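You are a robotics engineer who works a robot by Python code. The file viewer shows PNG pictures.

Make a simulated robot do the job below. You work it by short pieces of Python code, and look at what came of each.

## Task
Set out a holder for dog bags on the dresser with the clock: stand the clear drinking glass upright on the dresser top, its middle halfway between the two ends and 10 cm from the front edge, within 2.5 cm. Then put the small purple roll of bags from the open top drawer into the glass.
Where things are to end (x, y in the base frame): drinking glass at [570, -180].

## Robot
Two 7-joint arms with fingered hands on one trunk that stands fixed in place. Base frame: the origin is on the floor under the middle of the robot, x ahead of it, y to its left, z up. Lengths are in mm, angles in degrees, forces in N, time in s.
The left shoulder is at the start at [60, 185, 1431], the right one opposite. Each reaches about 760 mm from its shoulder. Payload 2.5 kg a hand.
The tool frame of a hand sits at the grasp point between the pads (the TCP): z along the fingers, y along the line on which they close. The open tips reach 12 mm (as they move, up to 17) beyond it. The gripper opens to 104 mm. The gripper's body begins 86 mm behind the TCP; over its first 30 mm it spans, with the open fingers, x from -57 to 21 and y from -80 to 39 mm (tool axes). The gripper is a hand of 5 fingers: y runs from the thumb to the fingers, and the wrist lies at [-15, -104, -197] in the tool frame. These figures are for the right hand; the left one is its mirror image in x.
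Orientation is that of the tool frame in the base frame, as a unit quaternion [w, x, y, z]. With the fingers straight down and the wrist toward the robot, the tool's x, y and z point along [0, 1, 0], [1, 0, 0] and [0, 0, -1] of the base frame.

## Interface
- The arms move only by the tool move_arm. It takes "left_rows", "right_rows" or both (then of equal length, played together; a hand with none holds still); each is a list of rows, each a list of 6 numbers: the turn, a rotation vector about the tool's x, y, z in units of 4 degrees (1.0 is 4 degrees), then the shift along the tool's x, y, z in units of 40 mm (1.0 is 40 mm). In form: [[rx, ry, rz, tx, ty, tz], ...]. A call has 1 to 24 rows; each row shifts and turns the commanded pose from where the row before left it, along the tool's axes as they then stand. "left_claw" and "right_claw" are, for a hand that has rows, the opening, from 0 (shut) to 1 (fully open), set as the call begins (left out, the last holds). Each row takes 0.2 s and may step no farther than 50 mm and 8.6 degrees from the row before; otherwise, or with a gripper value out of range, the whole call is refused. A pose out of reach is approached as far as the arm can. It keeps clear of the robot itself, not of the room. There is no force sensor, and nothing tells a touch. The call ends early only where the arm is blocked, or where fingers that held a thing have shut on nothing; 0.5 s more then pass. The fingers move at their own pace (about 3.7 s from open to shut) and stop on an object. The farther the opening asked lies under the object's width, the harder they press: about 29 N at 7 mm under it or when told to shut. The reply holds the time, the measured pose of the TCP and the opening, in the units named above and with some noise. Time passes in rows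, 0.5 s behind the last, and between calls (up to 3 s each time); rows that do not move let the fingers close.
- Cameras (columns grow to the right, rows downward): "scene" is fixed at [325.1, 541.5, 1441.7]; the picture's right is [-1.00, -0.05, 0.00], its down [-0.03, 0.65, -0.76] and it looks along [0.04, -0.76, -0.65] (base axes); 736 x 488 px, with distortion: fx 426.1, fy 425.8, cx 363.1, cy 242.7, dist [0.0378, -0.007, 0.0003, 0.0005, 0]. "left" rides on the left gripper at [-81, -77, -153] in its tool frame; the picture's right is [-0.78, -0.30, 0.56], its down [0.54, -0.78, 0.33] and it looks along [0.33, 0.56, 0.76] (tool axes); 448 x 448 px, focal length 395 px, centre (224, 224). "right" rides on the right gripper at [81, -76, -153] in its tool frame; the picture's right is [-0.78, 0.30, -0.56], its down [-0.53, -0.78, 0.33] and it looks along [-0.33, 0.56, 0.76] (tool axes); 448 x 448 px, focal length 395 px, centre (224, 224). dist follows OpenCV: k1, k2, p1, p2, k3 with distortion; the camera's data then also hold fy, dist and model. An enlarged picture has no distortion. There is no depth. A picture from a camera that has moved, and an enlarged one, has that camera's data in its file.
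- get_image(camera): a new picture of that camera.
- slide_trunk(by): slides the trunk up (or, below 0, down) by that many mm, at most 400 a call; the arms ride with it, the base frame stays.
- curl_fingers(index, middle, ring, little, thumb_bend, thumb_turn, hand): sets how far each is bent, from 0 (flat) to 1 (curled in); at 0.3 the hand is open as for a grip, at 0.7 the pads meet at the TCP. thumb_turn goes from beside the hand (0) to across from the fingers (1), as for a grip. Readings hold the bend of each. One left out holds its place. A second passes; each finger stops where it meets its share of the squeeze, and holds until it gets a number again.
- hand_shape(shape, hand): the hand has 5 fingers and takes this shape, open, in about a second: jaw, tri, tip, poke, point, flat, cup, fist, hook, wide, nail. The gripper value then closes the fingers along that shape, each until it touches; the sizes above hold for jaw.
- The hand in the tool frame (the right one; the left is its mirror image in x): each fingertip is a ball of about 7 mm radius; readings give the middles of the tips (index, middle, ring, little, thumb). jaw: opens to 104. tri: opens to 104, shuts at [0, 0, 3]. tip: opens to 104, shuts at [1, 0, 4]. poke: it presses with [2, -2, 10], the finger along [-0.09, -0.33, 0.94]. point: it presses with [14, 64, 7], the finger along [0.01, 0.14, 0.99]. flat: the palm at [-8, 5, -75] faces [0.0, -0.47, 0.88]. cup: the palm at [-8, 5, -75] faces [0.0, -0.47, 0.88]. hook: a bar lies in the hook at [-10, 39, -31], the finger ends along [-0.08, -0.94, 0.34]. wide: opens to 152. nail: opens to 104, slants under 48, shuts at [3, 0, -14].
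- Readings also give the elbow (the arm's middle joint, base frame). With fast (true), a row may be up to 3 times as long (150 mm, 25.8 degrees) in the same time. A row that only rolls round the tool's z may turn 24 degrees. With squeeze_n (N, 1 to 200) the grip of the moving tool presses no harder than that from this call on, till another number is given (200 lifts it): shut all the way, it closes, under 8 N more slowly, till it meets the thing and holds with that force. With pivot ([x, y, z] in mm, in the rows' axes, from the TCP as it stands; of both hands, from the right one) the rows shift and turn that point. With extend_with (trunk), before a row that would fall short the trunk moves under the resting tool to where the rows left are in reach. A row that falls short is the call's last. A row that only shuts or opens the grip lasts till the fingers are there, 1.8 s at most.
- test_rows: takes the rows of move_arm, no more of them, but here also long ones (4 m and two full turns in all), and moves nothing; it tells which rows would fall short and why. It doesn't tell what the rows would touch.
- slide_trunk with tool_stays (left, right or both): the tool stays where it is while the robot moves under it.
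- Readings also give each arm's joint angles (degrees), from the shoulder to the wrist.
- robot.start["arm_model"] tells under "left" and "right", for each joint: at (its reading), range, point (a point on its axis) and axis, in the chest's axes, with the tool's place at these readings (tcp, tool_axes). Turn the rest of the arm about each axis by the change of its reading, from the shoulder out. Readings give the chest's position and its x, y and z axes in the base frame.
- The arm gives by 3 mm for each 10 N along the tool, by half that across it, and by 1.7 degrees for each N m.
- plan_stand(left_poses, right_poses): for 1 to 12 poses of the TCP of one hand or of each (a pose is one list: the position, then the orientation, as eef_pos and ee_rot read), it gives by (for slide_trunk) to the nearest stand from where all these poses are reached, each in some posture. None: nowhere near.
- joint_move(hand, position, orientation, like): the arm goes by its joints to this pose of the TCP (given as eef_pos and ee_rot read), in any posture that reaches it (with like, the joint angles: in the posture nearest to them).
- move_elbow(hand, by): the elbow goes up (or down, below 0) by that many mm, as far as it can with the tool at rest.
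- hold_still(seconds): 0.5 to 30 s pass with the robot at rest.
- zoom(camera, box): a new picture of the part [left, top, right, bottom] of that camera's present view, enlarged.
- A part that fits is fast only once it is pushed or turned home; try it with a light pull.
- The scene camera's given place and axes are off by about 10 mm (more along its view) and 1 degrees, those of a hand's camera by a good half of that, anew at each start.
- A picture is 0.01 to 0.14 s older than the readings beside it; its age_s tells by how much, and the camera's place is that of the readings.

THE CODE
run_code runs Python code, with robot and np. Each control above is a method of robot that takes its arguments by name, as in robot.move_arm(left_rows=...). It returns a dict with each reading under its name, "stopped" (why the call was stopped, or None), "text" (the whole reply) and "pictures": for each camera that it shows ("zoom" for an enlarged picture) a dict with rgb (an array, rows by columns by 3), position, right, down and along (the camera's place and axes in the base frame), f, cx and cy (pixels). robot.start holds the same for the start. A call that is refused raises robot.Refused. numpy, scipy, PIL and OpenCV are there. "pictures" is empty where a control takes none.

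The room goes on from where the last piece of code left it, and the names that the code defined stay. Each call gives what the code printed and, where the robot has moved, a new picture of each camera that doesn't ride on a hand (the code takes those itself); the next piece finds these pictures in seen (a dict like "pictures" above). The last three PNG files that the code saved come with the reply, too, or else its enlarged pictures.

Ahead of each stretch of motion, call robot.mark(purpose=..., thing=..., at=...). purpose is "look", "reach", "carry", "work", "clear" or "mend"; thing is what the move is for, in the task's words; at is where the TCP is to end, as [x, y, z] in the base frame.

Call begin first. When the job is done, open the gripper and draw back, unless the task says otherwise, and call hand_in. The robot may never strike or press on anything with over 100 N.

Request:
begin()

```text
The code runs in /workdir/runs/start0.
time_s: 0.0
left_eef_pos: [530.3, -24.3, 1231.3]
left_ee_rot: [0.0, 0.707, 0.707, -0.001]
left_finger_gap: 103.9
left_shape: jaw
left_bend: [0.3, 0.3, 0.3, 0.3, 0.3, 0.97]
left_fingertips: [[-6.4, 57.8, 2.9], [10.7, 59.4, 4.5], [28.4, 60.1, 0.1], [42.8, 56.6, -19.4], [0.8, -58.4, 1.7]]
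left_joint angles: [68.9, 9.2, -62.0, 86.2, 32.1, -94.2, 59.5]
left_elbow: [315.1, 210.0, 1343.4]
right_eef_pos: [294.4, -316.6, 1122.9]
right_ee_rot: [0.001, 0.707, 0.707, 0.0]
right_finger_gap: 103.8
right_shape: jaw
right_bend: [0.3, 0.3, 0.3, 0.3, 0.3, 0.97]
right_fingertips: [[5.9, 58.2, 3.2], [-11.1, 59.6, 3.8], [-27.4, 58.5, 0.3], [-42.5, 57.1, -19.2], [-0.3, -58.5, 2.1]]
right_joint angles: [-10.6, 118.7, -44.6, 138.6, -11.2, -30.0, 119.9]
right_elbow: [93.9, -429.0, 1542.7]
trunk travel left (down, up): [-826.0, 114.0]
chest position: [-0.8, 0.1, 1430.8]
chest axes: [[1.0, -0.0004, 0.0], [0.0004, 1.0, 0.0], [0.0, 0.0, 1.0]]
at 0 s; pictures: scene
```

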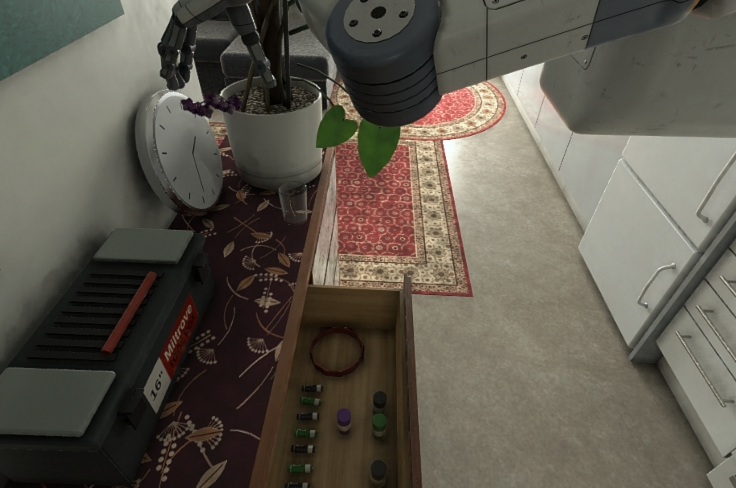

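```python
from PIL import Image
print(robot.start['text'])
print({k:v for k,v in robot.start.items() if k not in('pictures','text')})
def save(p,name,scale=1):
    im=Image.fromarray(np.asarray(p['rgb']).astype(np.uint8))
    if scale!=1: im=im.resize((int(im.width*scale),int(im.height*scale)),Image.LANCZOS)
    im.save(name)
s=robot.get_image(camera='scene')['pictures']['scene']
save(s,'scene.png',2)
l=robot.get_image(camera='left')['pictures']['left'];save(l,'l.png',2)
r=robot.get_image(camera='right')['pictures']['right'];save(r,'r.png',2)
for p in (s,l,r): print({k:v for k,v in p.items() if k!='rgb'})
```

```text
time_s: 0.0
left_eef_pos: [530.3, -24.3, 1231.3]
left_ee_rot: [0.0, 0.707, 0.707, -0.001]
left_finger_gap: 103.9
left_shape: jaw
left_bend: [0.3, 0.3, 0.3, 0.3, 0.3, 0.97]
left_fingertips: [[-6.4, 57.8, 2.9], [10.7, 59.4, 4.5], [28.4, 60.1, 0.1], [42.8, 56.6, -19.4], [0.8, -58.4, 1.7]]
left_joint angles: [68.9, 9.2, -62.0, 86.2, 32.1, -94.2, 59.5]
left_elbow: [315.1, 210.0, 1343.4]
right_eef_pos: [294.4, -316.6, 1122.9]
right_ee_rot: [0.001, 0.707, 0.707, 0.0]
right_finger_gap: 103.8
right_shape: jaw
right_bend: [0.3, 0.3, 0.3, 0.3, 0.3, 0.97]
right_fingertips: [[5.9, 58.2, 3.2], [-11.1, 59.6, 3.8], [-27.4, 58.5, 0.3], [-42.5, 57.1, -19.2], [-0.3, -58.5, 2.1]]
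right_joint angles: [-10.6, 118.7, -44.6, 138.6, -11.2, -30.0, 119.9]
right_elbow: [93.9, -429.0, 1542.7]
trunk travel left (down, up): [-826.0, 114.0]
chest position: [-0.8, 0.1, 1430.8]
chest axes: [[1.0, -0.0004, 0.0], [0.0004, 1.0, 0.0], [0.0, 0.0, 1.0]]
{'stopped': None, 'time_s': 0.0, 'left_eef_pos': [530.3, -24.3, 1231.3], 'left_ee_rot': [0.0, 0.707, 0.707, -0.001], 'left_finger_gap': 103.9, 'left_shape': 'jaw', 'left_bend': [0.3, 0.3, 0.3, 0.3, 0.3, 0.97], 'left_fingertips': [[-6.4, 57.8, 2.9], [10.7, 59.4, 4.5], [28.4, 60.1, 0.1], [42.8, 56.6, -19.4], [0.8, -58.4, 1.7]], 'left_joint angles': [68.9, 9.2, -62.0, 86.2, 32.1, -94.2, 59.5], 'left_elbow': [315.1, 210.0, 1343.4], 'right_eef_pos': [294.4, -316.6, 1122.9], 'right_ee_rot': [0.001, 0.707, 0.707, 0.0], 'right_finger_gap': 103.8, 'right_shape': 'jaw', 'right_bend': [0.3, 0.3, 0.3, 0.3, 0.3, 0.97], 'right_fingertips': [[5.9, 58.2, 3.2], [-11.1, 59.6, 3.8], [-27.4, 58.5, 0.3], [-42.5, 57.1, -19.2], [-0.3, -58.5, 2.1]], 'right_joint angles': [-10.6, 118.7, -44.6, 138.6, -11.2, -30.0, 119.9], 'right_elbow': [93.9, -429.0, 1542.7], 'trunk travel left (down, up)': [-826.0, 114.0], 'chest position': [-0.8, 0.1, 1430.8], 'chest axes': [[1.0, -0.0004, 0.0], [0.0004, 1.0, 0.0], [0.0, 0.0, 1.0]], 'arm_model': {'left': {'at': [68.88, 9.16, -62.0, 86.2, 32.1, -94.17, 59.47], 'range': [[-66.0, 170.0], [-23.0, 147.0], [-147.0, 147.0], [2.0, 144.0], [-164.0, 164.0], [-115.0, 115.0], [-172.0, 172.0]], 'point': [[60.0, 126.2, 0.0], [60.0, 185.0, 0.0], [134.6, 197.9, -28.8], [314.6, 210.5, -88.3], [362.6, 143.4, -65.7], [426.4, -8.5, -1.6], [459.5, -8.6, -45.5]], 'axis': [[0.0, -1.0, 0.0], [0.3603, 0.0, 0.9328], [-0.9209, -0.1592, 0.3557], [-0.2484, -0.4635, -0.8506], [-0.3606, 0.8592, -0.3629], [-0.6882, -0.5077, -0.5182], [-0.6016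, 0.0002, 0.7988]], 'slides': [False, False, False, False, False, False, False], 'tcp': [530.8, -23.6, -198.8], 'tool_axes': [[0.0003, 1.0, 0.0], [1.0, -0.0003, -0.0002], [-0.0002, 0.0, -1.0]]}, 'right': {'at': [-10.6, 118.73, -44.62, 138.63, -11.21, -30.04, 119.86], 'range': [[-66.0, 170.0], [-23.0, 147.0], [-147.0, 147.0], [2.0, 144.0], [-164.0, 164.0], [-115.0, 115.0], [-172.0, 172.0]], 'point': [[60.0, -126.2, 0.0], [60.0, -185.0, 0.0], [67.1, -256.0, 38.3], [95.6, -428.5, 112.8], [132.3, -409.0, 38.0], [189.1, -332.1, -110.7], [222.1, -332.1, -154.6]], 'axis': [[0.0, -1.0, 0.0], [-0.983, 0.0, 0.1839], [0.0884, -0.8769, 0.4725], [0.8052, 0.3421, 0.4844], [0.3213, 0.435, -0.8412], [0.6928, 0.4976, 0.5219], [0.6013, 0.0009, -0.799]], 'slides': [False, False, False, False, False, False, False], 'tcp': [293.4, -316.9, -308.0], 'tool_axes': [[-0.0003, 1.0, 0.0009], [1.0, 0.0003, -0.0007], [-0.0007, 0.0009, -1.0]]}}}
{'position': array([ 325.1,  541.5, 1441.7]), 'right': array([-0.9987, -0.0516,  0.    ]), 'down': array([-0.0336,  0.6497, -0.7594]), 'along': array([ 0.0392, -0.7584, -0.6506]), 'f': 426.1, 'cx': 363.1, 'cy': 242.7, 'fy': 425.8, 'dist': array([ 0.0378, -0.007 ,  0.0003,  0.0005,  0.    ]), 'model': 'radial', 'age_s': 0.073}
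{'position': array([ 454.7, -106. , 1385.3]), 'right': array([-0.2981, -0.7755, -0.5566]), 'down': array([-0.7767,  0.536 , -0.3309]), 'along': array([ 0.5548,  0.3337, -0.7621]), 'f': 394.8, 'cx': 224.0, 'cy': 224.0, 'age_s': 0.043}
{'position': array([ 217.1, -235.8, 1276.1]), 'right': array([ 0.2931, -0.777 ,  0.557 ]), 'down': array([-0.7781, -0.5324, -0.3333]), 'along': array([ 0.5555, -0.3358, -0.7607]), 'f': 394.8, 'cx': 224.0, 'cy': 224.0, 'age_s': 0.03}
at 0 s; pictures: scene.png, l.png, r.png
```

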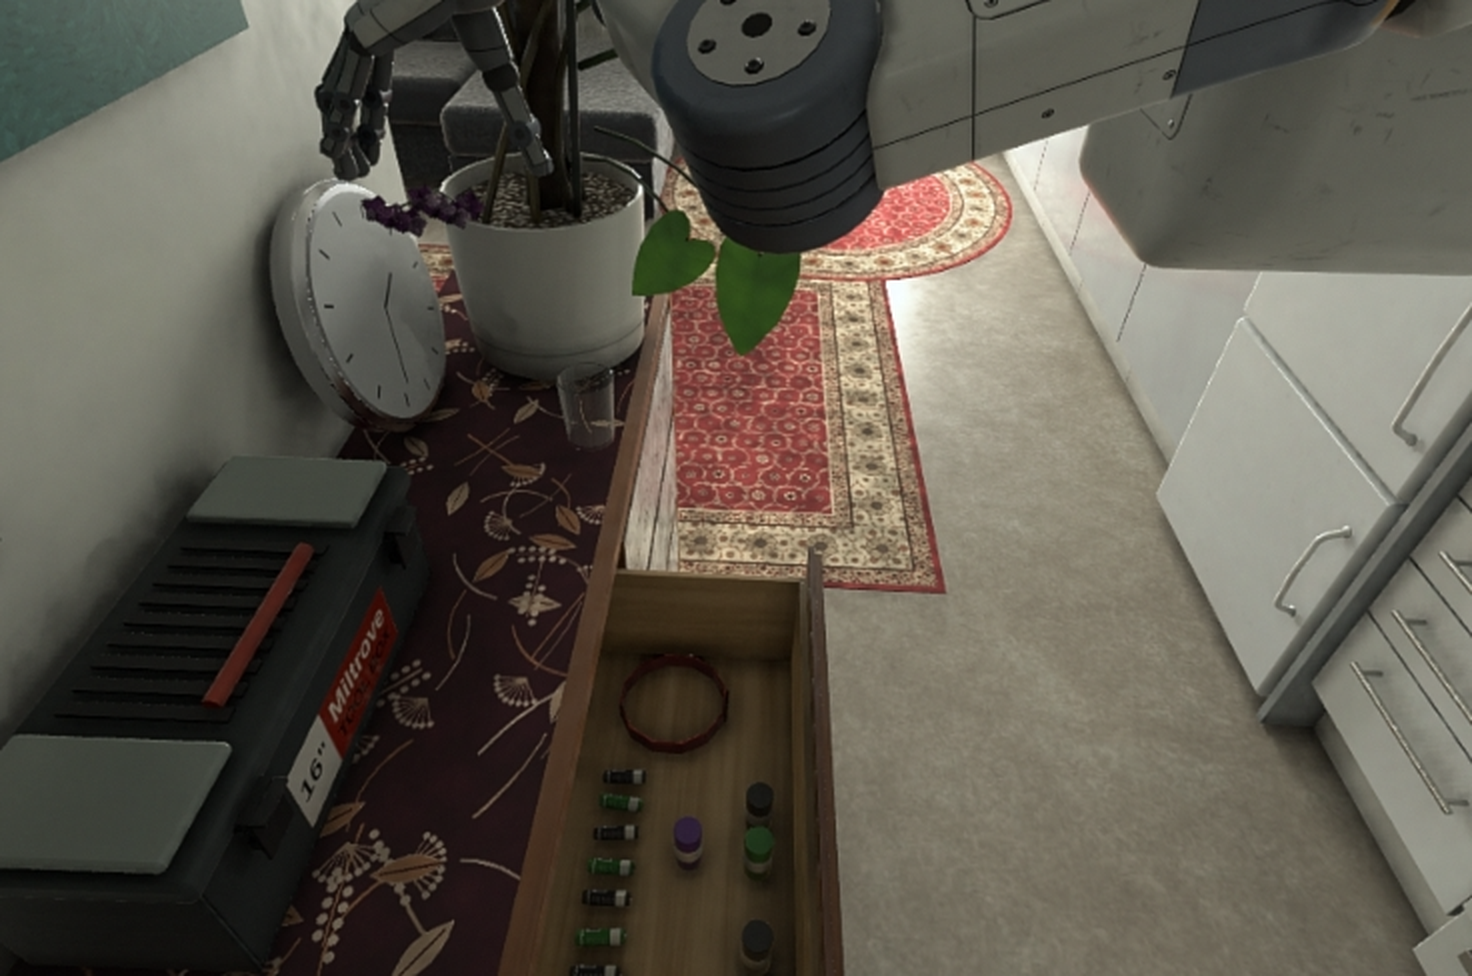

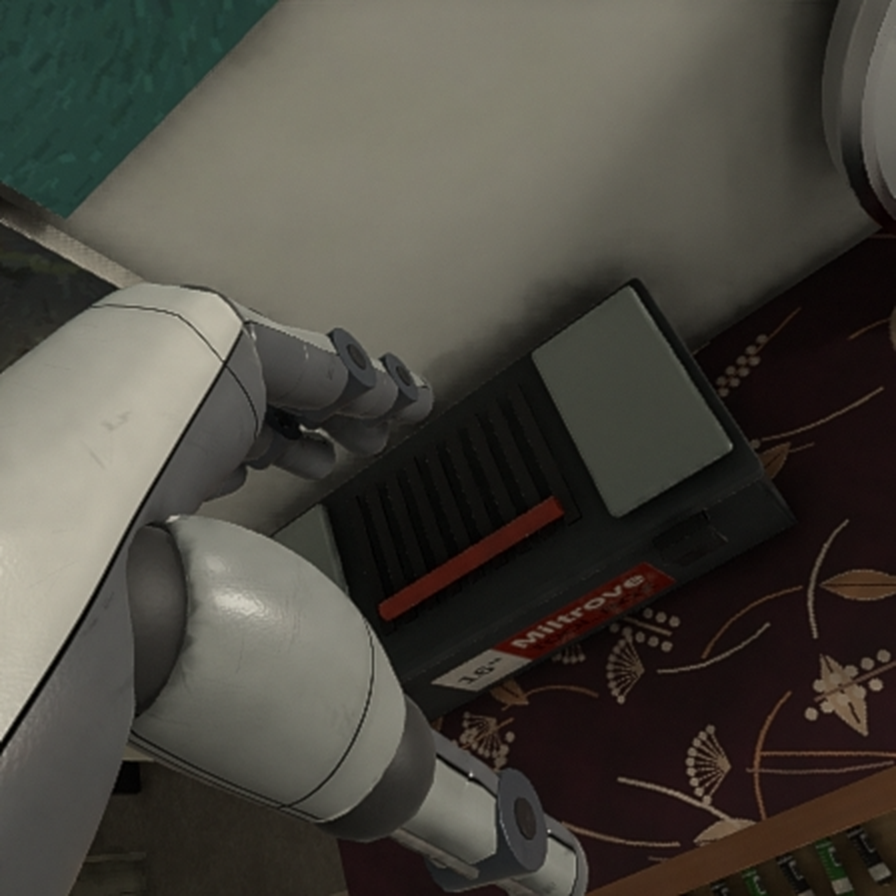

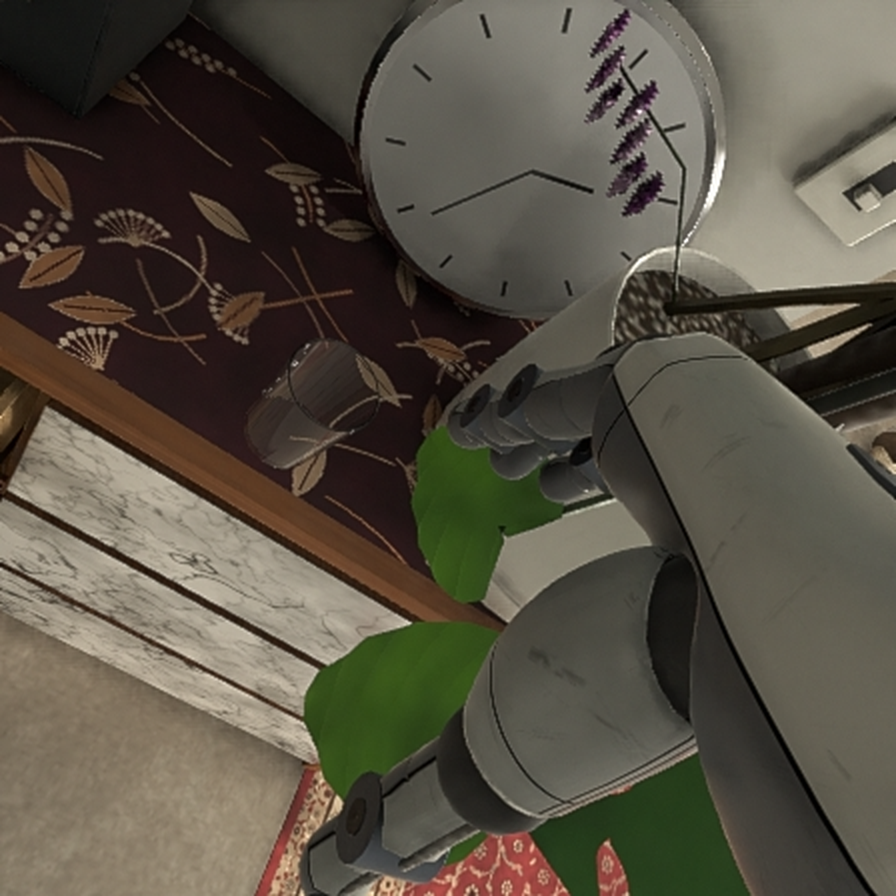

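```python
z1=robot.zoom(camera='scene',box=[250,160,340,250])['pictures']['zoom'];save(z1,'z1.png')
z2=robot.zoom(camera='scene',box=[300,378,410,488])['pictures']['zoom'];save(z2,'z2.png')
z3=robot.zoom(camera='right',box=[105,150,215,260])['pictures']['zoom'];save(z3,'z3.png')
for p in (z1,z2,z3): print(p['rgb'].shape,{k:v for k,v in p.items() if k!='rgb'})
```

```text
(486, 736, 3) {'position': array([ 325.1,  541.5, 1441.7]), 'right': array([-0.9987, -0.0516,  0.    ]), 'down': array([-0.0336,  0.6497, -0.7594]), 'along': array([ 0.0392, -0.7584, -0.6506]), 'f': 2303.5, 'cx': 735.2, 'cy': 446.9, 'age_s': 0.073}
(486, 736, 3) {'position': array([ 325.1,  541.5, 1441.7]), 'right': array([-0.9987, -0.0516,  0.    ]), 'down': array([-0.0336,  0.6497, -0.7594]), 'along': array([ 0.0392, -0.7584, -0.6506]), 'f': 1923.3, 'cx': 404.5, 'cy': -608.3, 'age_s': 0.073}
(448, 448, 3) {'position': array([ 217.1, -235.8, 1276.1]), 'right': array([ 0.2931, -0.777 ,  0.557 ]), 'down': array([-0.7781, -0.5324, -0.3333]), 'along': array([ 0.5555, -0.3358, -0.7607]), 'f': 1607.9, 'cx': 484.7, 'cy': 301.4, 'age_s': 0.03}
at 0 s; pictures: z1.png, z2.png, z3.png
```

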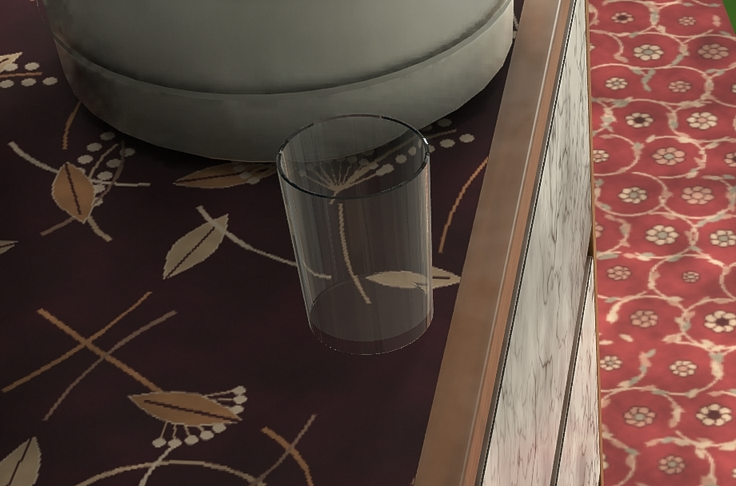

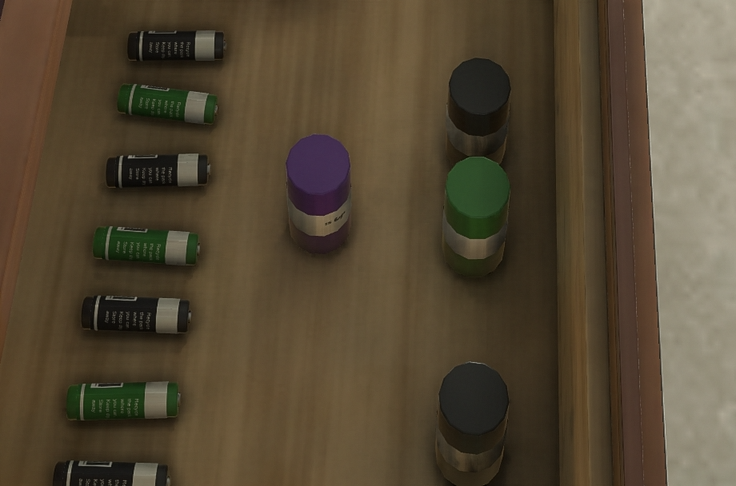

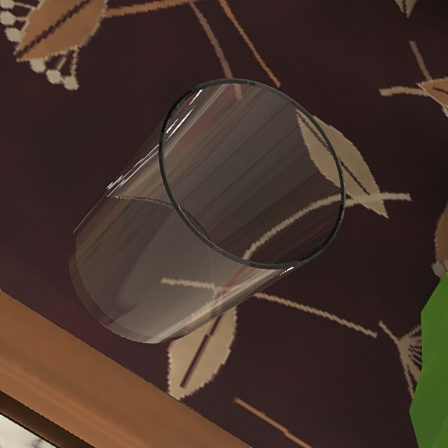

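```python
import cv2
from scipy.spatial.transform import Rotation as Rot
def ray(p,u,v):
    if 'dist' in p and p.get('dist') is not None:
        K=np.array([[p['f'],0,p['cx']],[0,p.get('fy',p['f']),p['cy']],[0,0,1]])
        x,y=cv2.undistortPoints(np.array([[[u,v]]],float),K,np.array(p['dist'],float))[0,0]
    else:
        x,y=(u-p['cx'])/p['f'],(v-p['cy'])/p['f']
    d=np.array(p['along'])+x*np.array(p['right'])+y*np.array(p['down'])
    return np.array(p['position'],float),d/np.linalg.norm(d)
def tri(*rays):
    A=np.zeros((3,3));b=np.zeros(3)
    for o,d in rays:
        M=np.eye(3)-np.outer(d,d);A+=M;b+=M@o
    X=np.linalg.solve(A,b)
    return X,[float(np.linalg.norm(np.cross(X-o,d))) for o,d in rays]
def onz(p,u,v,z):
    o,d=ray(p,u,v);return o+d*(z-o[2])/d[2]
def proj(p,X):
    X=np.atleast_2d(X)-np.array(p['position'])
    c=np.stack([X@p['right'],X@p['down'],X@p['along']],1)
    if 'dist' in p and p.get('dist') is not None:
        K=np.array([[p['f'],0,p['cx']],[0,p.get('fy',p['f']),p['cy']],[0,0,1]])
        return cv2.projectPoints(c,np.zeros(3),np.zeros(3),K,np.array(p['dist'],float))[0][:,0]
    return np.stack([p['cx']+p['f']*c[:,0]/c[:,2],p['cy']+p['f']*c[:,1]/c[:,2]],1)
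np.set_printoptions(precision=1,suppress=True)
print('rim',tri(ray(z1,353.5,157),ray(z3,253,174)))
print('leaf tip',tri(ray(z1,460,279),ray(z3,172,398)))
print('stem end',tri(ray(z1,368,303),ray(z3,162,281)))
print('stem end2',tri(ray(z1,198,207),ray(z3,410,197)))
print('stem end3',tri(ray(z1,150,292),ray(z3,279,84)),tri(ray(z1,175,311),ray(z3,239,98)))
z4=robot.zoom(camera='scene',box=[190,215,330,355])['pictures']['zoom'];save(z4,'z4.png',1.5)
z5=robot.zoom(camera='left',box=[268,268,448,448])['pictures']['zoom'];save(z5,'z5.png',2)
z6=robot.zoom(camera='right',box=[0,30,220,250])['pictures']['zoom'];save(z6,'z6.png',2)
```

```text
rim (array([ 536. , -336. ,  846.5]), [13.1028345939963, 13.10283459399635])
leaf tip (array([ 496.4, -366.6,  757. ]), [14.068668377729349, 14.068668377729125])
stem end (array([ 537.7, -343.9,  756.2]), [15.206197096337277, 15.206197096337364])
stem end2 (array([ 641.7, -423.9,  752. ]), [15.186111669064163, 15.186111669064287])
stem end3 (array([ 649. , -349.8,  753.2]), [14.236449426528967, 14.236449426529111]) (array([ 633.6, -338.3,  750.6]), [14.801873596679378, 14.801873596679163])
at 0 s; pictures: z4.png, z5.png, z6.png
```

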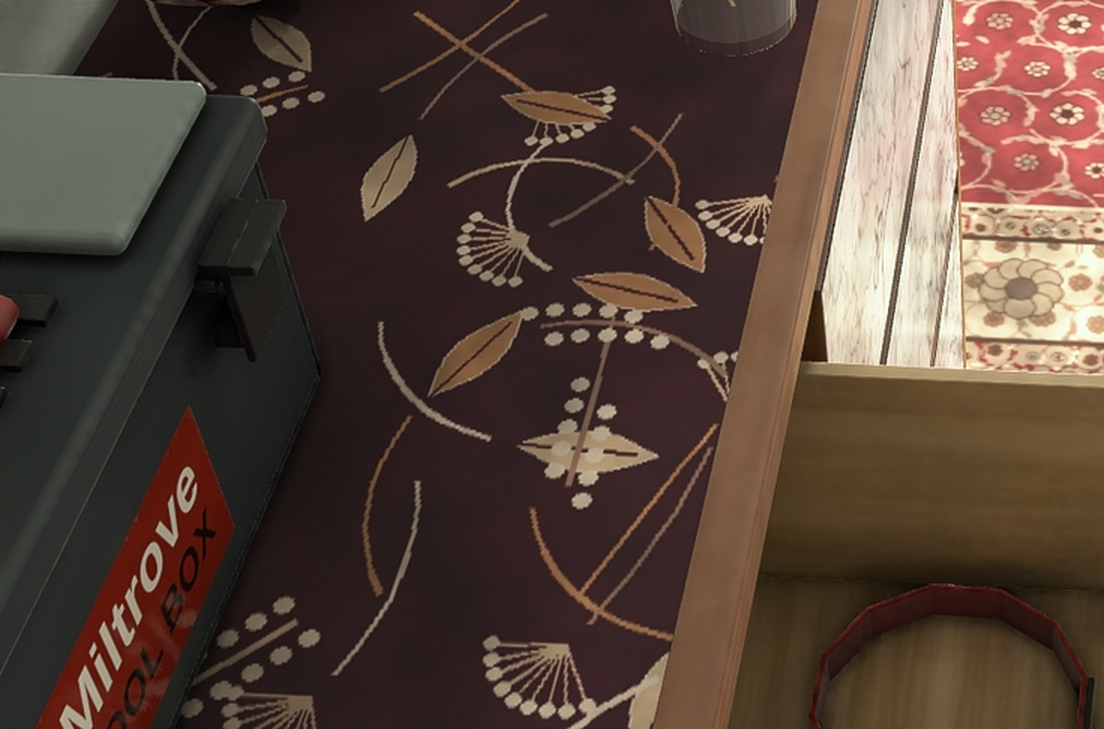

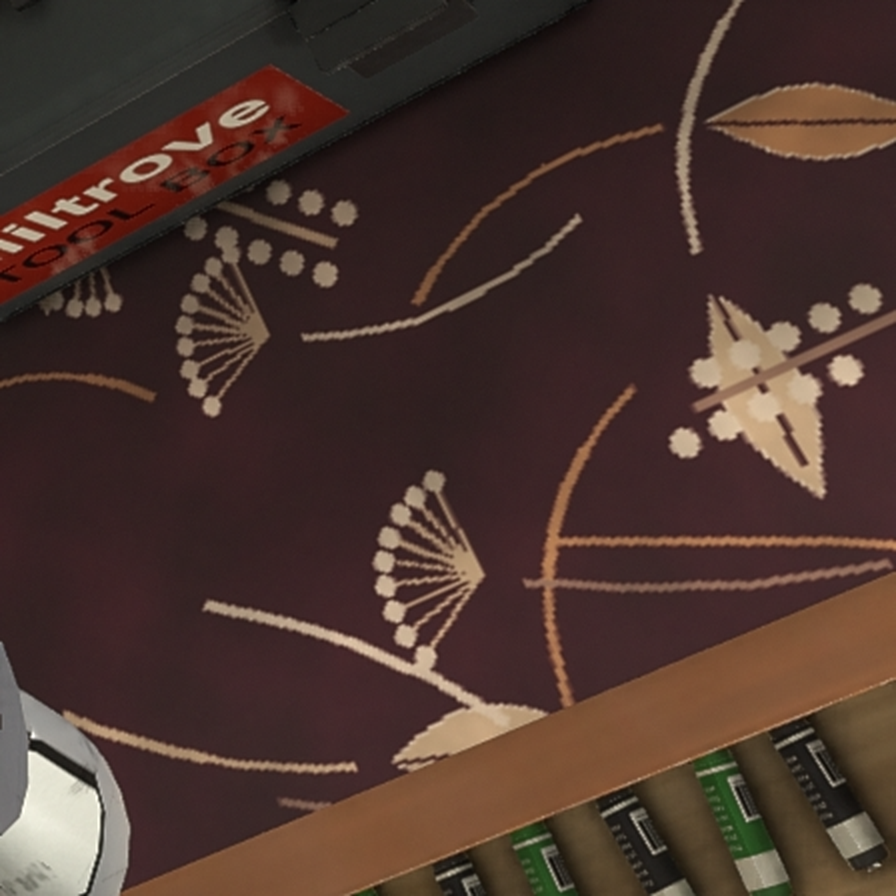

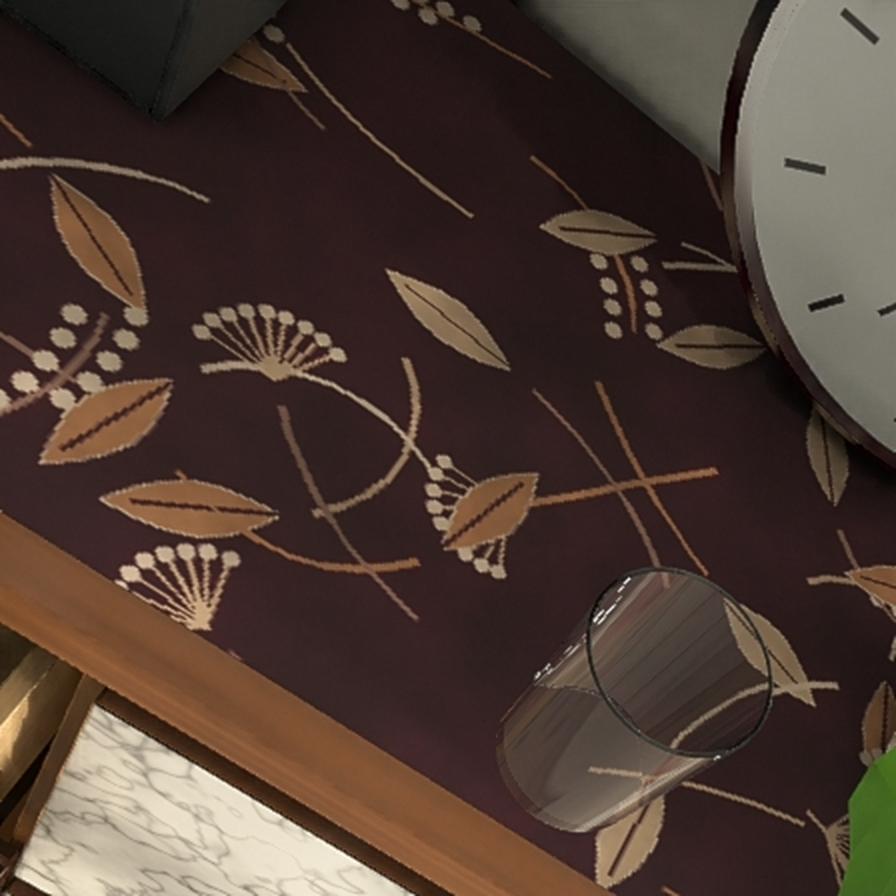

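```python
from scipy.optimize import least_squares
def quat2R(q): return Rot.from_quat([q[1],q[2],q[3],q[0]]).as_matrix()
def R2quat(R):
    q=Rot.from_matrix(R).as_quat(); return [float(q[3]),float(q[0]),float(q[1]),float(q[2])]
st=robot.start
RL=quat2R(st['left_ee_rot']);PL=np.array(st['left_eef_pos'])
RR=quat2R(st['right_ee_rot']);PR=np.array(st['right_eef_pos'])
tipsL=np.array(st['left_fingertips'])@RL.T+PL
tipsR=np.array(st['right_fingertips'])@RR.T+PR
z7=robot.zoom(camera='scene',box=[150,10,290,105])['pictures']['zoom']
def mark(p,pts,name,scale=2,col=(0,255,0),rad=None):
    im=cv2.resize(np.asarray(p['rgb']).astype(np.uint8),None,fx=scale,fy=scale,interpolation=cv2.INTER_CUBIC)
    pts=np.atleast_2d(pts)
    for X,(u,v) in zip(pts,proj(p,pts)):
        rr=2 if rad is None else int(scale*rad*p['f']/((X-p['position'])@p['along']))
        cv2.circle(im,(int(round((u)*scale)),int(round((v)*scale))),max(rr,1),col,1)
    Image.fromarray(im).save(name)
mark(z7,tipsL,'a.png',2,rad=7);mark(l,tipsL,'b.png',2,rad=7);mark(r,tipsR,'c.png',2,rad=7)
```

```text
at 0 s; pictures: a.png, b.png, c.png
```

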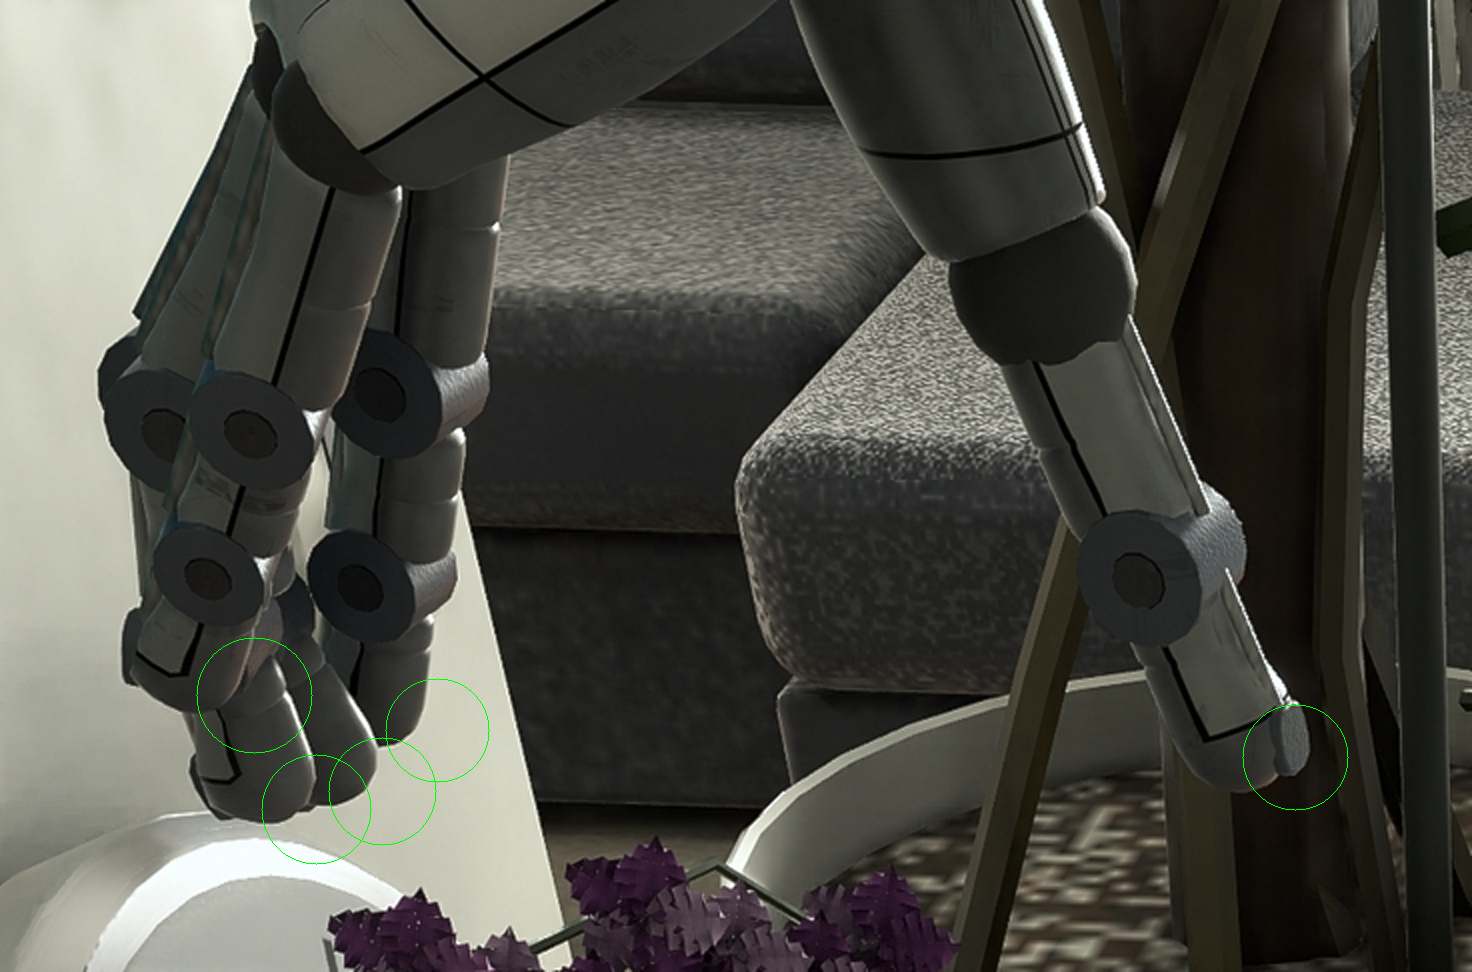

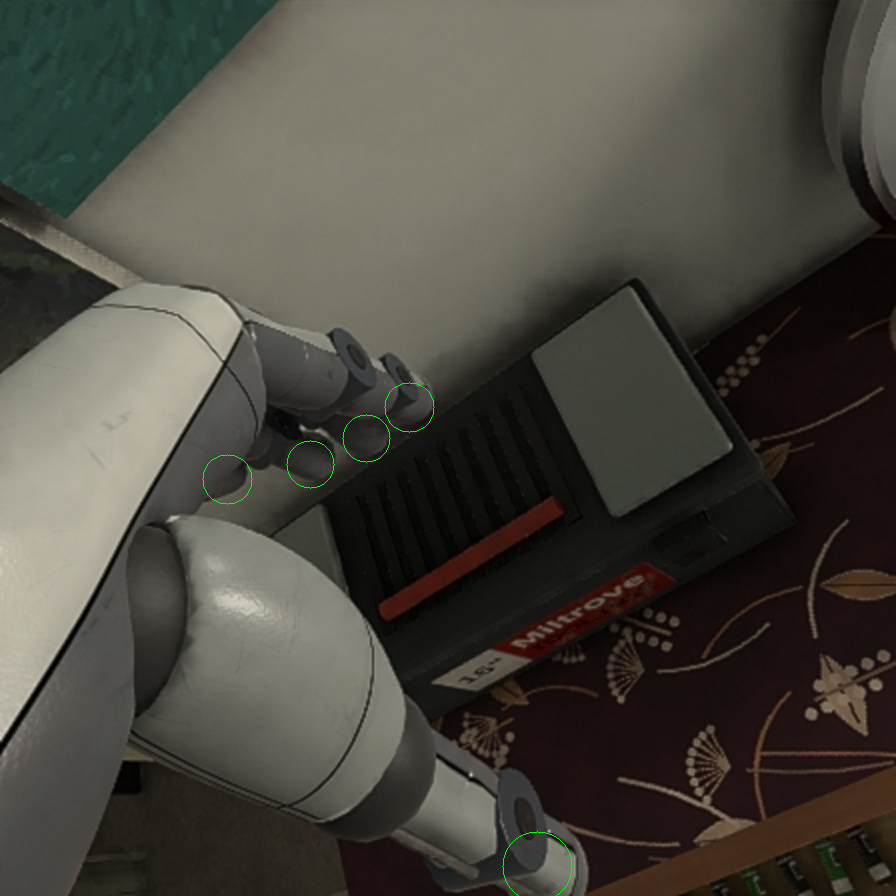

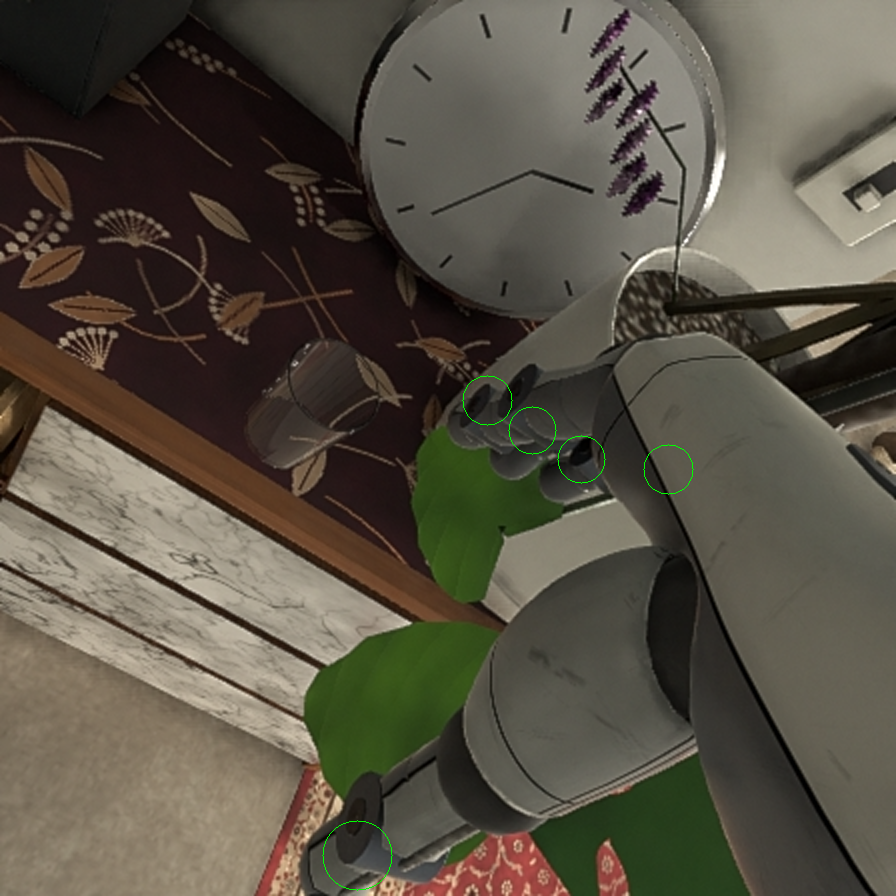

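```python
CAMS={'scene':0,'left':1,'right':2}
def corr(p,cam,par):
    k=CAMS[cam]; w=par[6*k:6*k+3]; t=par[6*k+3:6*k+6]
    M=np.stack([p['right'],p['down'],p['along']],1).astype(float)
    M2=M@Rot.from_rotvec(np.radians(w)).as_matrix()
    q=dict(p);q['position']=np.array(p['position'])+M@t
    q['right'],q['down'],q['along']=M2.T
    return q
SL=[((490,439),(697,252)),((409,418),(662,128)),((380,594),(417,303)),((417,482),(579,217)),((334,674),(303,338)),((582,500),(684,442)),((580,384),(864,298)),((607,411),(846,370)),((533,509),(633,387)),((431,394),(708,123)),((284,605),(344,212)),((310,637),(325,273)),((658,455),(823,497))]
SR=[((431,394),(52,176)),((380,323),(209,200)),((366,220),(388,270)),((412,136),(509,369)),((449,185),(407,359)),((551,225),(282,406)),((681,115),(416,618)),((631,128),(418,563)),((415,13),(717,471)),((381,91),(599,382)),((421,118),(535,390)),((696,305),(40,463)),((573,283),(172,381)),((703,271),(101,499)),((551,269),(202,369))]
cloth=[]
for a,b in SL: cloth.append([(z4,'scene',np.array(a)/1.5),(z5,'left',np.array(b)/2)])
for a,b in SR: cloth.append([(z4,'scene',np.array(a)/1.5),(z6,'right',np.array(b)/2)])
cloth[9].append(cloth[13][1]); del cloth[13]
for a,b in [((368,303),(162,281)),((198,207),(410,197)),((150,292),(279,84)),((175,311),(239,98))]:
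    cloth.append([(z1,'scene',np.array(a,float)),(z3,'right',np.array(b,float))])
known=[]
for X,uv in zip(tipsL,[(380,692),(325,752),(260,768),(192,655),(1240,738)]): known.append((z7,'scene',np.array(uv)/2,X,1.5))
for X,uv in zip(tipsL[:3],[(409,399),(365,429),(311,456)]): known.append((l,'left',np.array(uv)/2,X,1.2))
for X,uv in zip(tipsR[:3],[(471,424),(514,456),(564,480)]): known.append((r,'right',np.array(uv)/2,X,1.2))
known.append((l,'left',np.array([548,872])/2,tipsL[4],2.5));known.append((r,'right',np.array([340,875])/2,tipsR[4],2.5))
free=[]
def BA():
    x0=np.concatenate([np.zeros(18),[755]]+[onz(c[0][0],*c[0][2],755)[:2] for c in cloth]+[tri(*[ray(o[0],*o[2]) for o in c])[0] for c in free])
    sig=np.array([.7,.7,.7,7,7,12]+[.45,.45,.45,4,4,6]*2)
    def res(x):
        out=[x[:18]/sig];cache={}
        def C(p,cam):
            if id(p) not in cache: cache[id(p)]=corr(p,cam,x)
            return cache[id(p)]
        for i,c in enumerate(cloth):
            X=np.array([*x[19+2*i:21+2*i],x[18]])
            for p,cam,uv in c:
                q=C(p,cam);out.append((proj(q,X)[0]-uv)/p['f']/0.002)
        o=19+2*len(cloth)
        for i,c in enumerate(free):
            X=x[o+3*i:o+3*i+3]
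            for p,cam,uv in c:
                q=C(p,cam);out.append((proj(q,X)[0]-uv)/p['f']/0.002)
        for p,cam,uv,X,s_ in known:
            q=C(p,cam);out.append((proj(q,X)[0]-uv)/p['f']*np.linalg.norm(X-q['position'])/s_)
        return np.concatenate(out)
    so=least_squares(res,x0,loss='soft_l1',f_scale=2)
    cov=np.linalg.inv(so.jac.T@so.jac)
    print('par',np.round(so.x[:18].reshape(3,6),2).tolist(),'z',so.x[18],'+-',cov[18,18]**.5,'max res',np.abs(so.fun).max(),'rms',so.fun.std())
    return so.x
par=BA();ZT=par[18]
S=lambda p:corr(p,'scene',par);Lc=lambda p:corr(p,'left',par);Rc=lambda p:corr(p,'right',par)
rim,e=tri(ray(S(z1),353.5,157),ray(Rc(z3),253,174));print('rim',rim,e)
print('rim dia',np.linalg.norm(onz(S(z1),277,160,rim[2])-onz(S(z1),430,153,rim[2])))
print('base',onz(S(z1),371,317,ZT),np.linalg.norm(onz(S(z1),309,320,ZT)-onz(S(z1),433,314,ZT)))
print('front edge',[onz(S(z4),u/1.5,v/1.5,ZT) for u,v in[(870,0),(722,728)]],[onz(Lc(z5),u/2,v/2,ZT) for u,v in[(358,894),(894,680)]])
print('cloth edge',[onz(S(z4),u/1.5,v/1.5,ZT) for u,v in[(818,0),(652,728)]])
```

```text
par [[-0.53, 0.8, -0.24, 0.26, -1.49, -5.03], [0.05, 0.25, -0.16, -1.35, 2.19, 3.8], [0.56, 0.07, -0.29, 3.9, -4.52, -5.35]] z 757.3760024385965 +- 4.742410561779619 max res 1.2422954749141568 rms 0.3213762762375805
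rim [ 530.4 -329.6  850.2] [0.2954843028570501, 0.29548430285673377]
rim dia 69.50626462414931
base [ 531.2 -330.   757.4] 59.62065318617602
front edge [array([ 465.9, -349.7,  757.4]), array([468.5,  83.2, 757.4])] [array([470.4, 123.8, 757.4]), array([470.6, -34.7, 757.4])]
cloth edge [array([ 492.2, -348.1,  757.4]), array([493.7,  84.6, 757.4])]
at 0 s; pictures: none, as the robot has not moved
```

```python
z8=robot.zoom(camera='scene',box=[130,30,420,222])['pictures']['zoom'];save(z8,'a.png',2)
z9=robot.zoom(camera='scene',box=[240,265,440,488])['pictures']['zoom'];save(z9,'b.png',2)
z10=robot.zoom(camera='left',box=[340,340,448,448])['pictures']['zoom'];save(z10,'c.png',2)
```

```text
at 0 s; pictures: a.png, b.png, c.png
```

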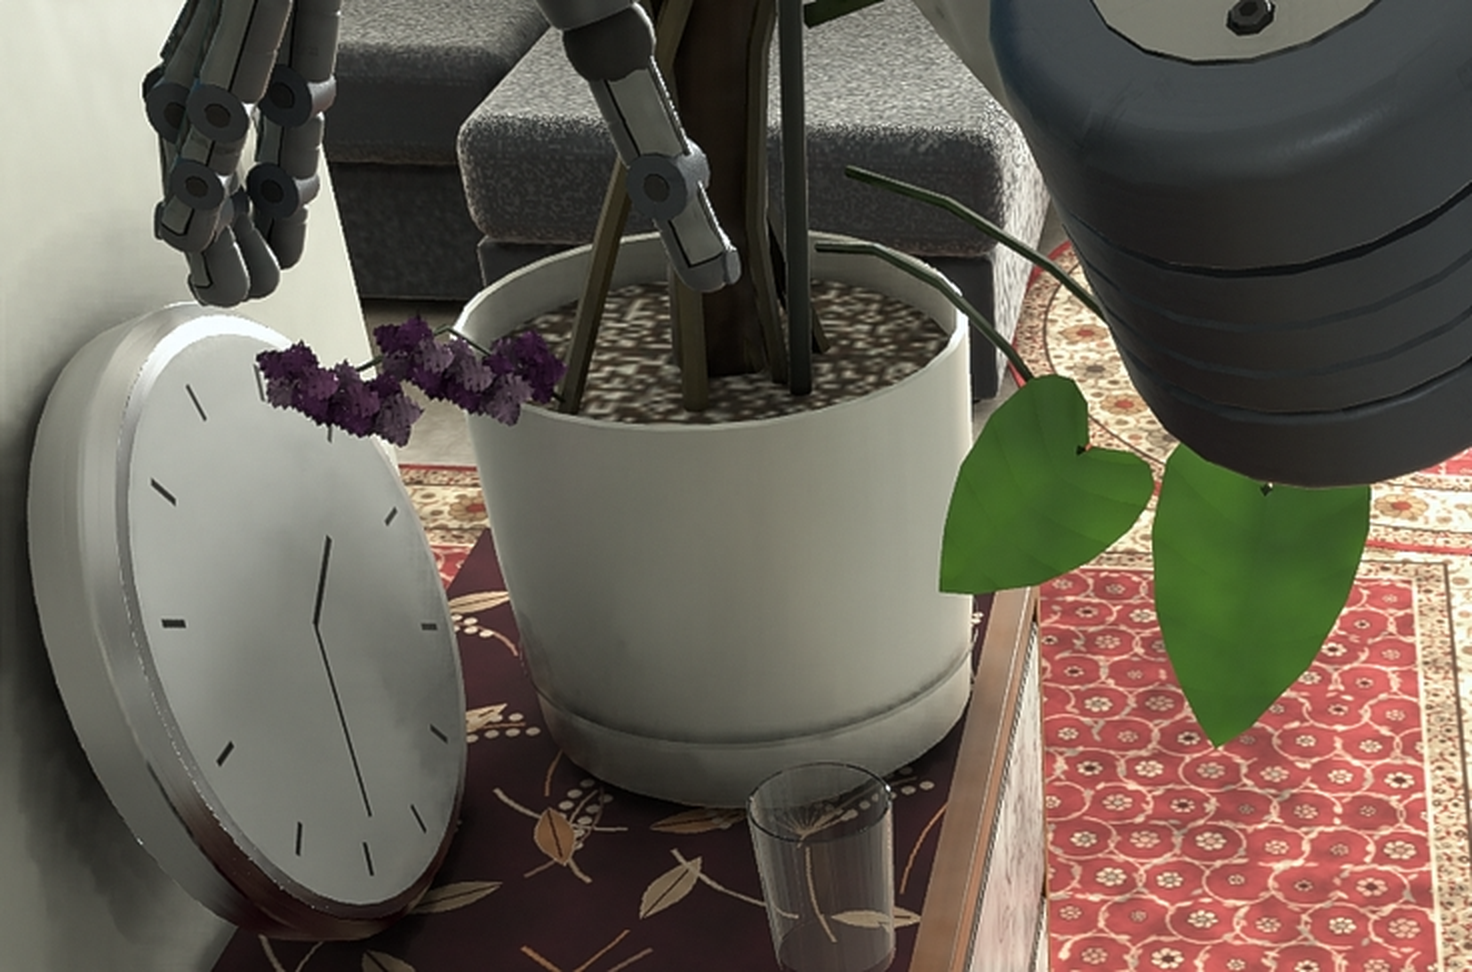

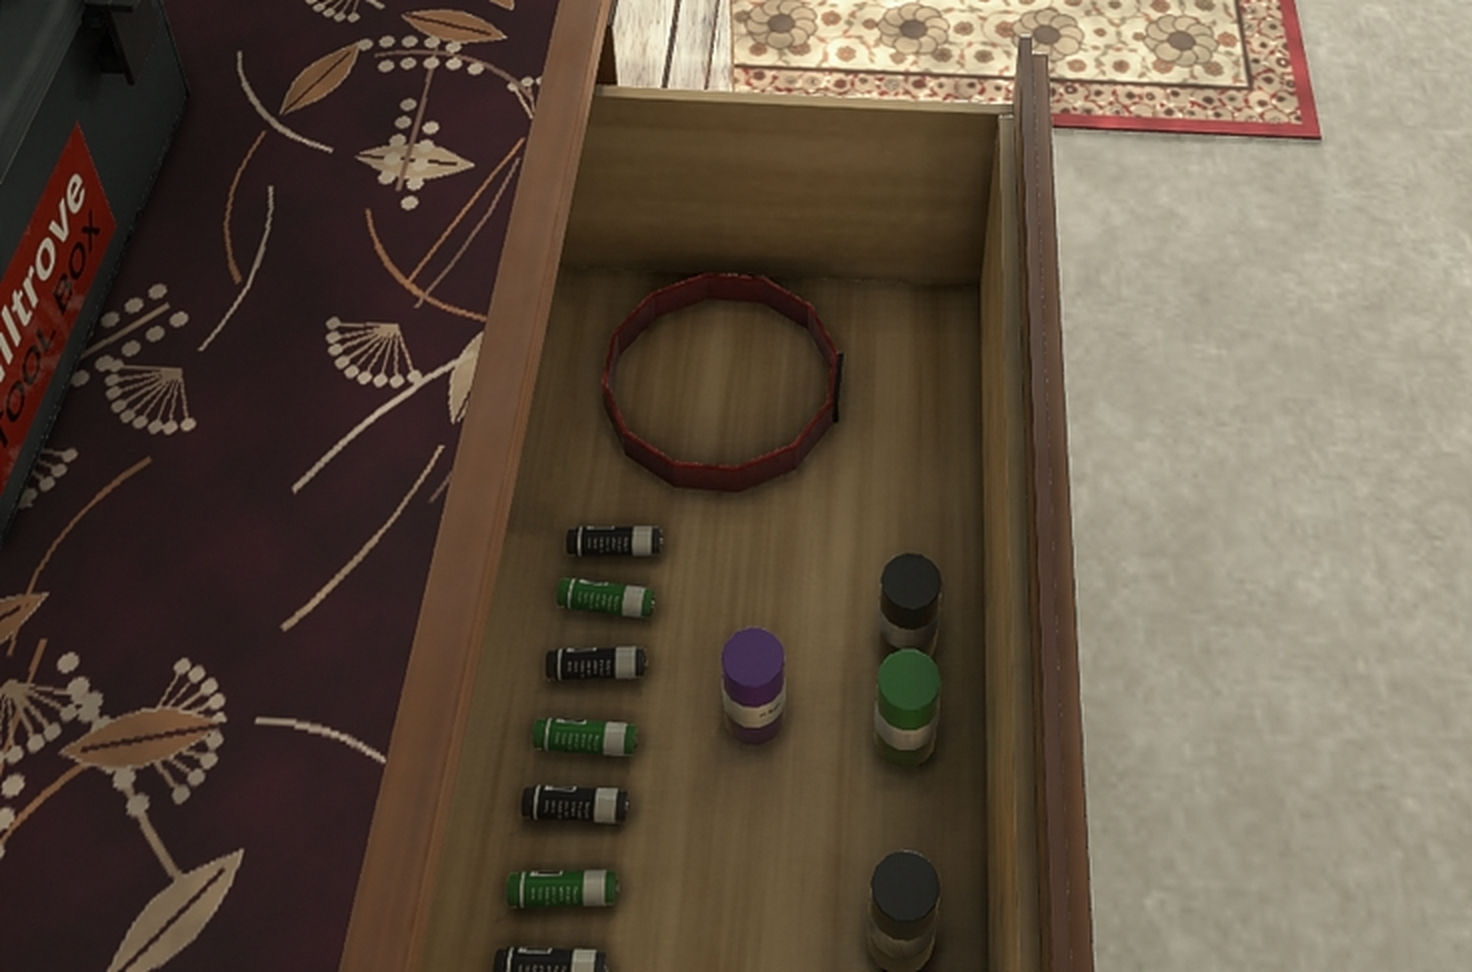

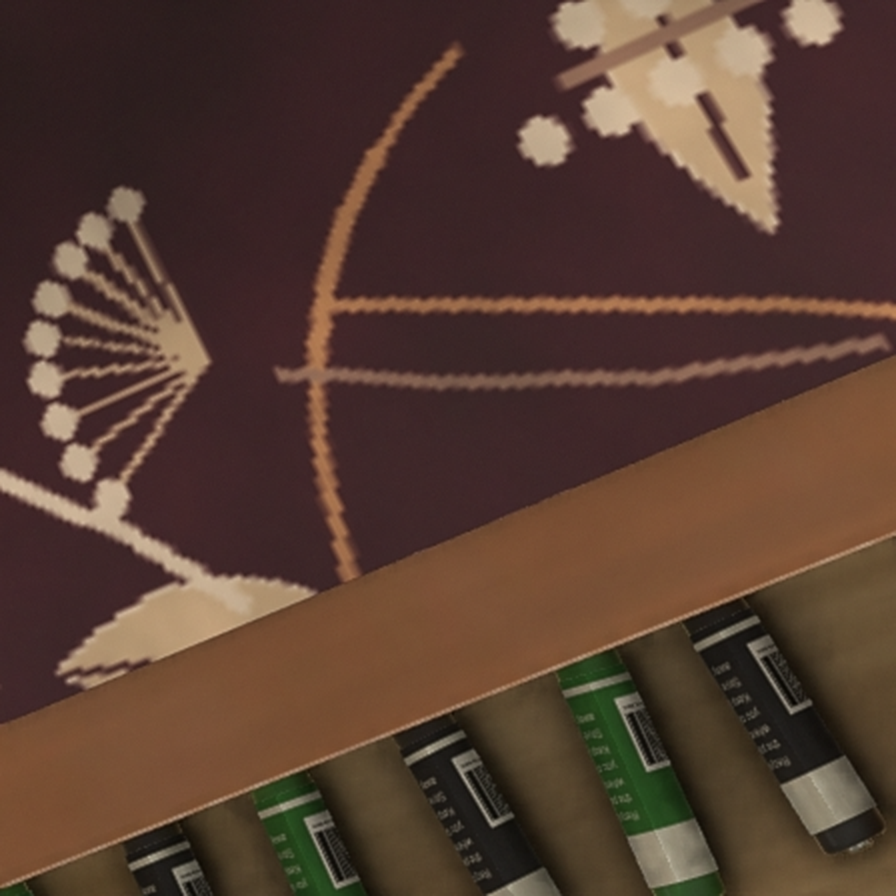

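```python
print('batt tip',tri(ray(S(z9),662/2,541/2),ray(Lc(z10),857/2,842/2)))
print('batt band',tri(ray(S(z9),643/2,537/2),ray(Lc(z10),828/2,796/2)),tri(ray(S(z9),632/2,597/2),ray(Lc(z10),672/2,856/2)))
print('batt line',tri(ray(S(z9),579/2,537/2),ray(Lc(z10),727/2,631/2)),tri(ray(S(z9),557/2,660/2),ray(Lc(z10),435/2,746/2)),tri(ray(S(z9),533/2,798/2),ray(Lc(z10),158/2,857/2)))
print('leaf1 notch',tri(ray(S(z8),1081/2,451/2),ray(Rc(r),501/2,530/2)))
print('leaf1 tip',tri(ray(S(z8),941/2,591/2),ray(Rc(r),445/2,424/2)))
print('leaf1 lobe',tri(ray(S(z8),1152/2,490/2),ray(Rc(r),455/2,600/2)))
print('leaf2 tip',tri(ray(S(z8),1218/2,747/2),ray(Rc(r),305/2,690/2)),tri(ray(S(z8),1218/2,747/2),ray(Rc(r),318/2,672/2)))
print('flower tip',tri(ray(S(z8),290/2,375/2),ray(Rc(r),610/2,32/2)),tri(ray(S(z8),530/2,365/2),ray(Rc(r),642/2,195/2)))
print('clock centre',tri(ray(S(z8),317/2,626/2),ray(Rc(r),533/2,173/2)))
print('clock 9',tri(ray(S(z8),173/2,623/2),ray(Rc(r),422/2,72/2)))
print('pot base',[onz(S(z8),u/2,v/2,ZT) for u,v in [(560,750),(640,795),(740,808),(890,772),(965,712)]])
print('toolbox corner',onz(S(z4),320/1.5,375/1.5,ZT),onz(Rc(z6),80,60,ZT))
print('toolbox lid',tri(ray(S(s),386/2,462/2),ray(Lc(l),733/2,447/2)))
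for zf in (590,600,610,620):
    print(zf,'floor corner',onz(S(z9),978/2,285/2,zf),'roll base',onz(S(z2),319,224,zf))
```

```text
batt tip (array([428.7,  25.6, 543.7]), [0.3670474873897709, 0.36704748738979004])
batt band (array([438. ,  25.7, 547.2]), [0.03083524919467889, 0.03083524919464843]) (array([438.6,  59.7, 548.2]), [0.883064633084025, 0.8830646330840289])
batt line (array([471.2,  27.3, 547.1]), [0.29924031103040294, 0.2992403110305186]) (array([471.7,  94.3, 547.2]), [0.8251823018235995, 0.8251823018237239]) (array([471.8, 161.9, 547.8]), [1.3213448690405643, 1.3213448690405534])
leaf1 notch (array([ 406.1, -398.1, 1003.6]), [0.25960993785939673, 0.25960993785931746])
leaf1 tip (array([ 474.8, -371.8,  948.3]), [5.320324290322467, 5.320324290322488])
leaf1 lobe (array([ 372.5, -396.7,  985.6]), [1.097989064670792, 1.097989064670735])
leaf2 tip (array([ 340.8, -395.4,  849.1]), [1.5840363428451534, 1.5840363428451918]) (array([ 346.2, -395. ,  852.4]), [7.58868595218375, 7.588685952183778])
flower tip (array([ 739.9, -339.2, 1052.1]), [2.699749723021236, 2.6997497230210628]) (array([ 659.3, -408.7, 1030.8]), [1.5916349459531116, 1.591634945953096])
clock centre (array([ 780.4, -382.2,  907.9]), [0.34833288452378636, 0.34833288452387623])
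clock 9 (array([ 774.6, -268.3,  947. ]), [28.653829493080323, 28.653829493080572])
pot base [array([ 721.2, -511.2,  757.4]), array([ 664.6, -468.2,  757.4]), array([ 606.2, -458.9,  757.4]), array([ 528.1, -500.3,  757.4]), array([ 493. , -567.3,  757.4])]
toolbox corner [665.  -79.5 757.4] [666.4 -81.4 757.4]
toolbox lid (array([673.5, -79. , 915.1]), [0.7780545171640512, 0.7780545171642506])
590 floor corner [ 263.9 -113.6  590. ] roll base [370.6 138.  590. ]
600 floor corner [ 264.6 -105.9  600. ] roll base [370.1 142.7 600. ]
610 floor corner [265.3 -98.2 610. ] roll base [369.5 147.5 610. ]
620 floor corner [266.  -90.5 620. ] roll base [369.  152.2 620. ]
at 0 s; pictures: none, as the robot has not moved
```

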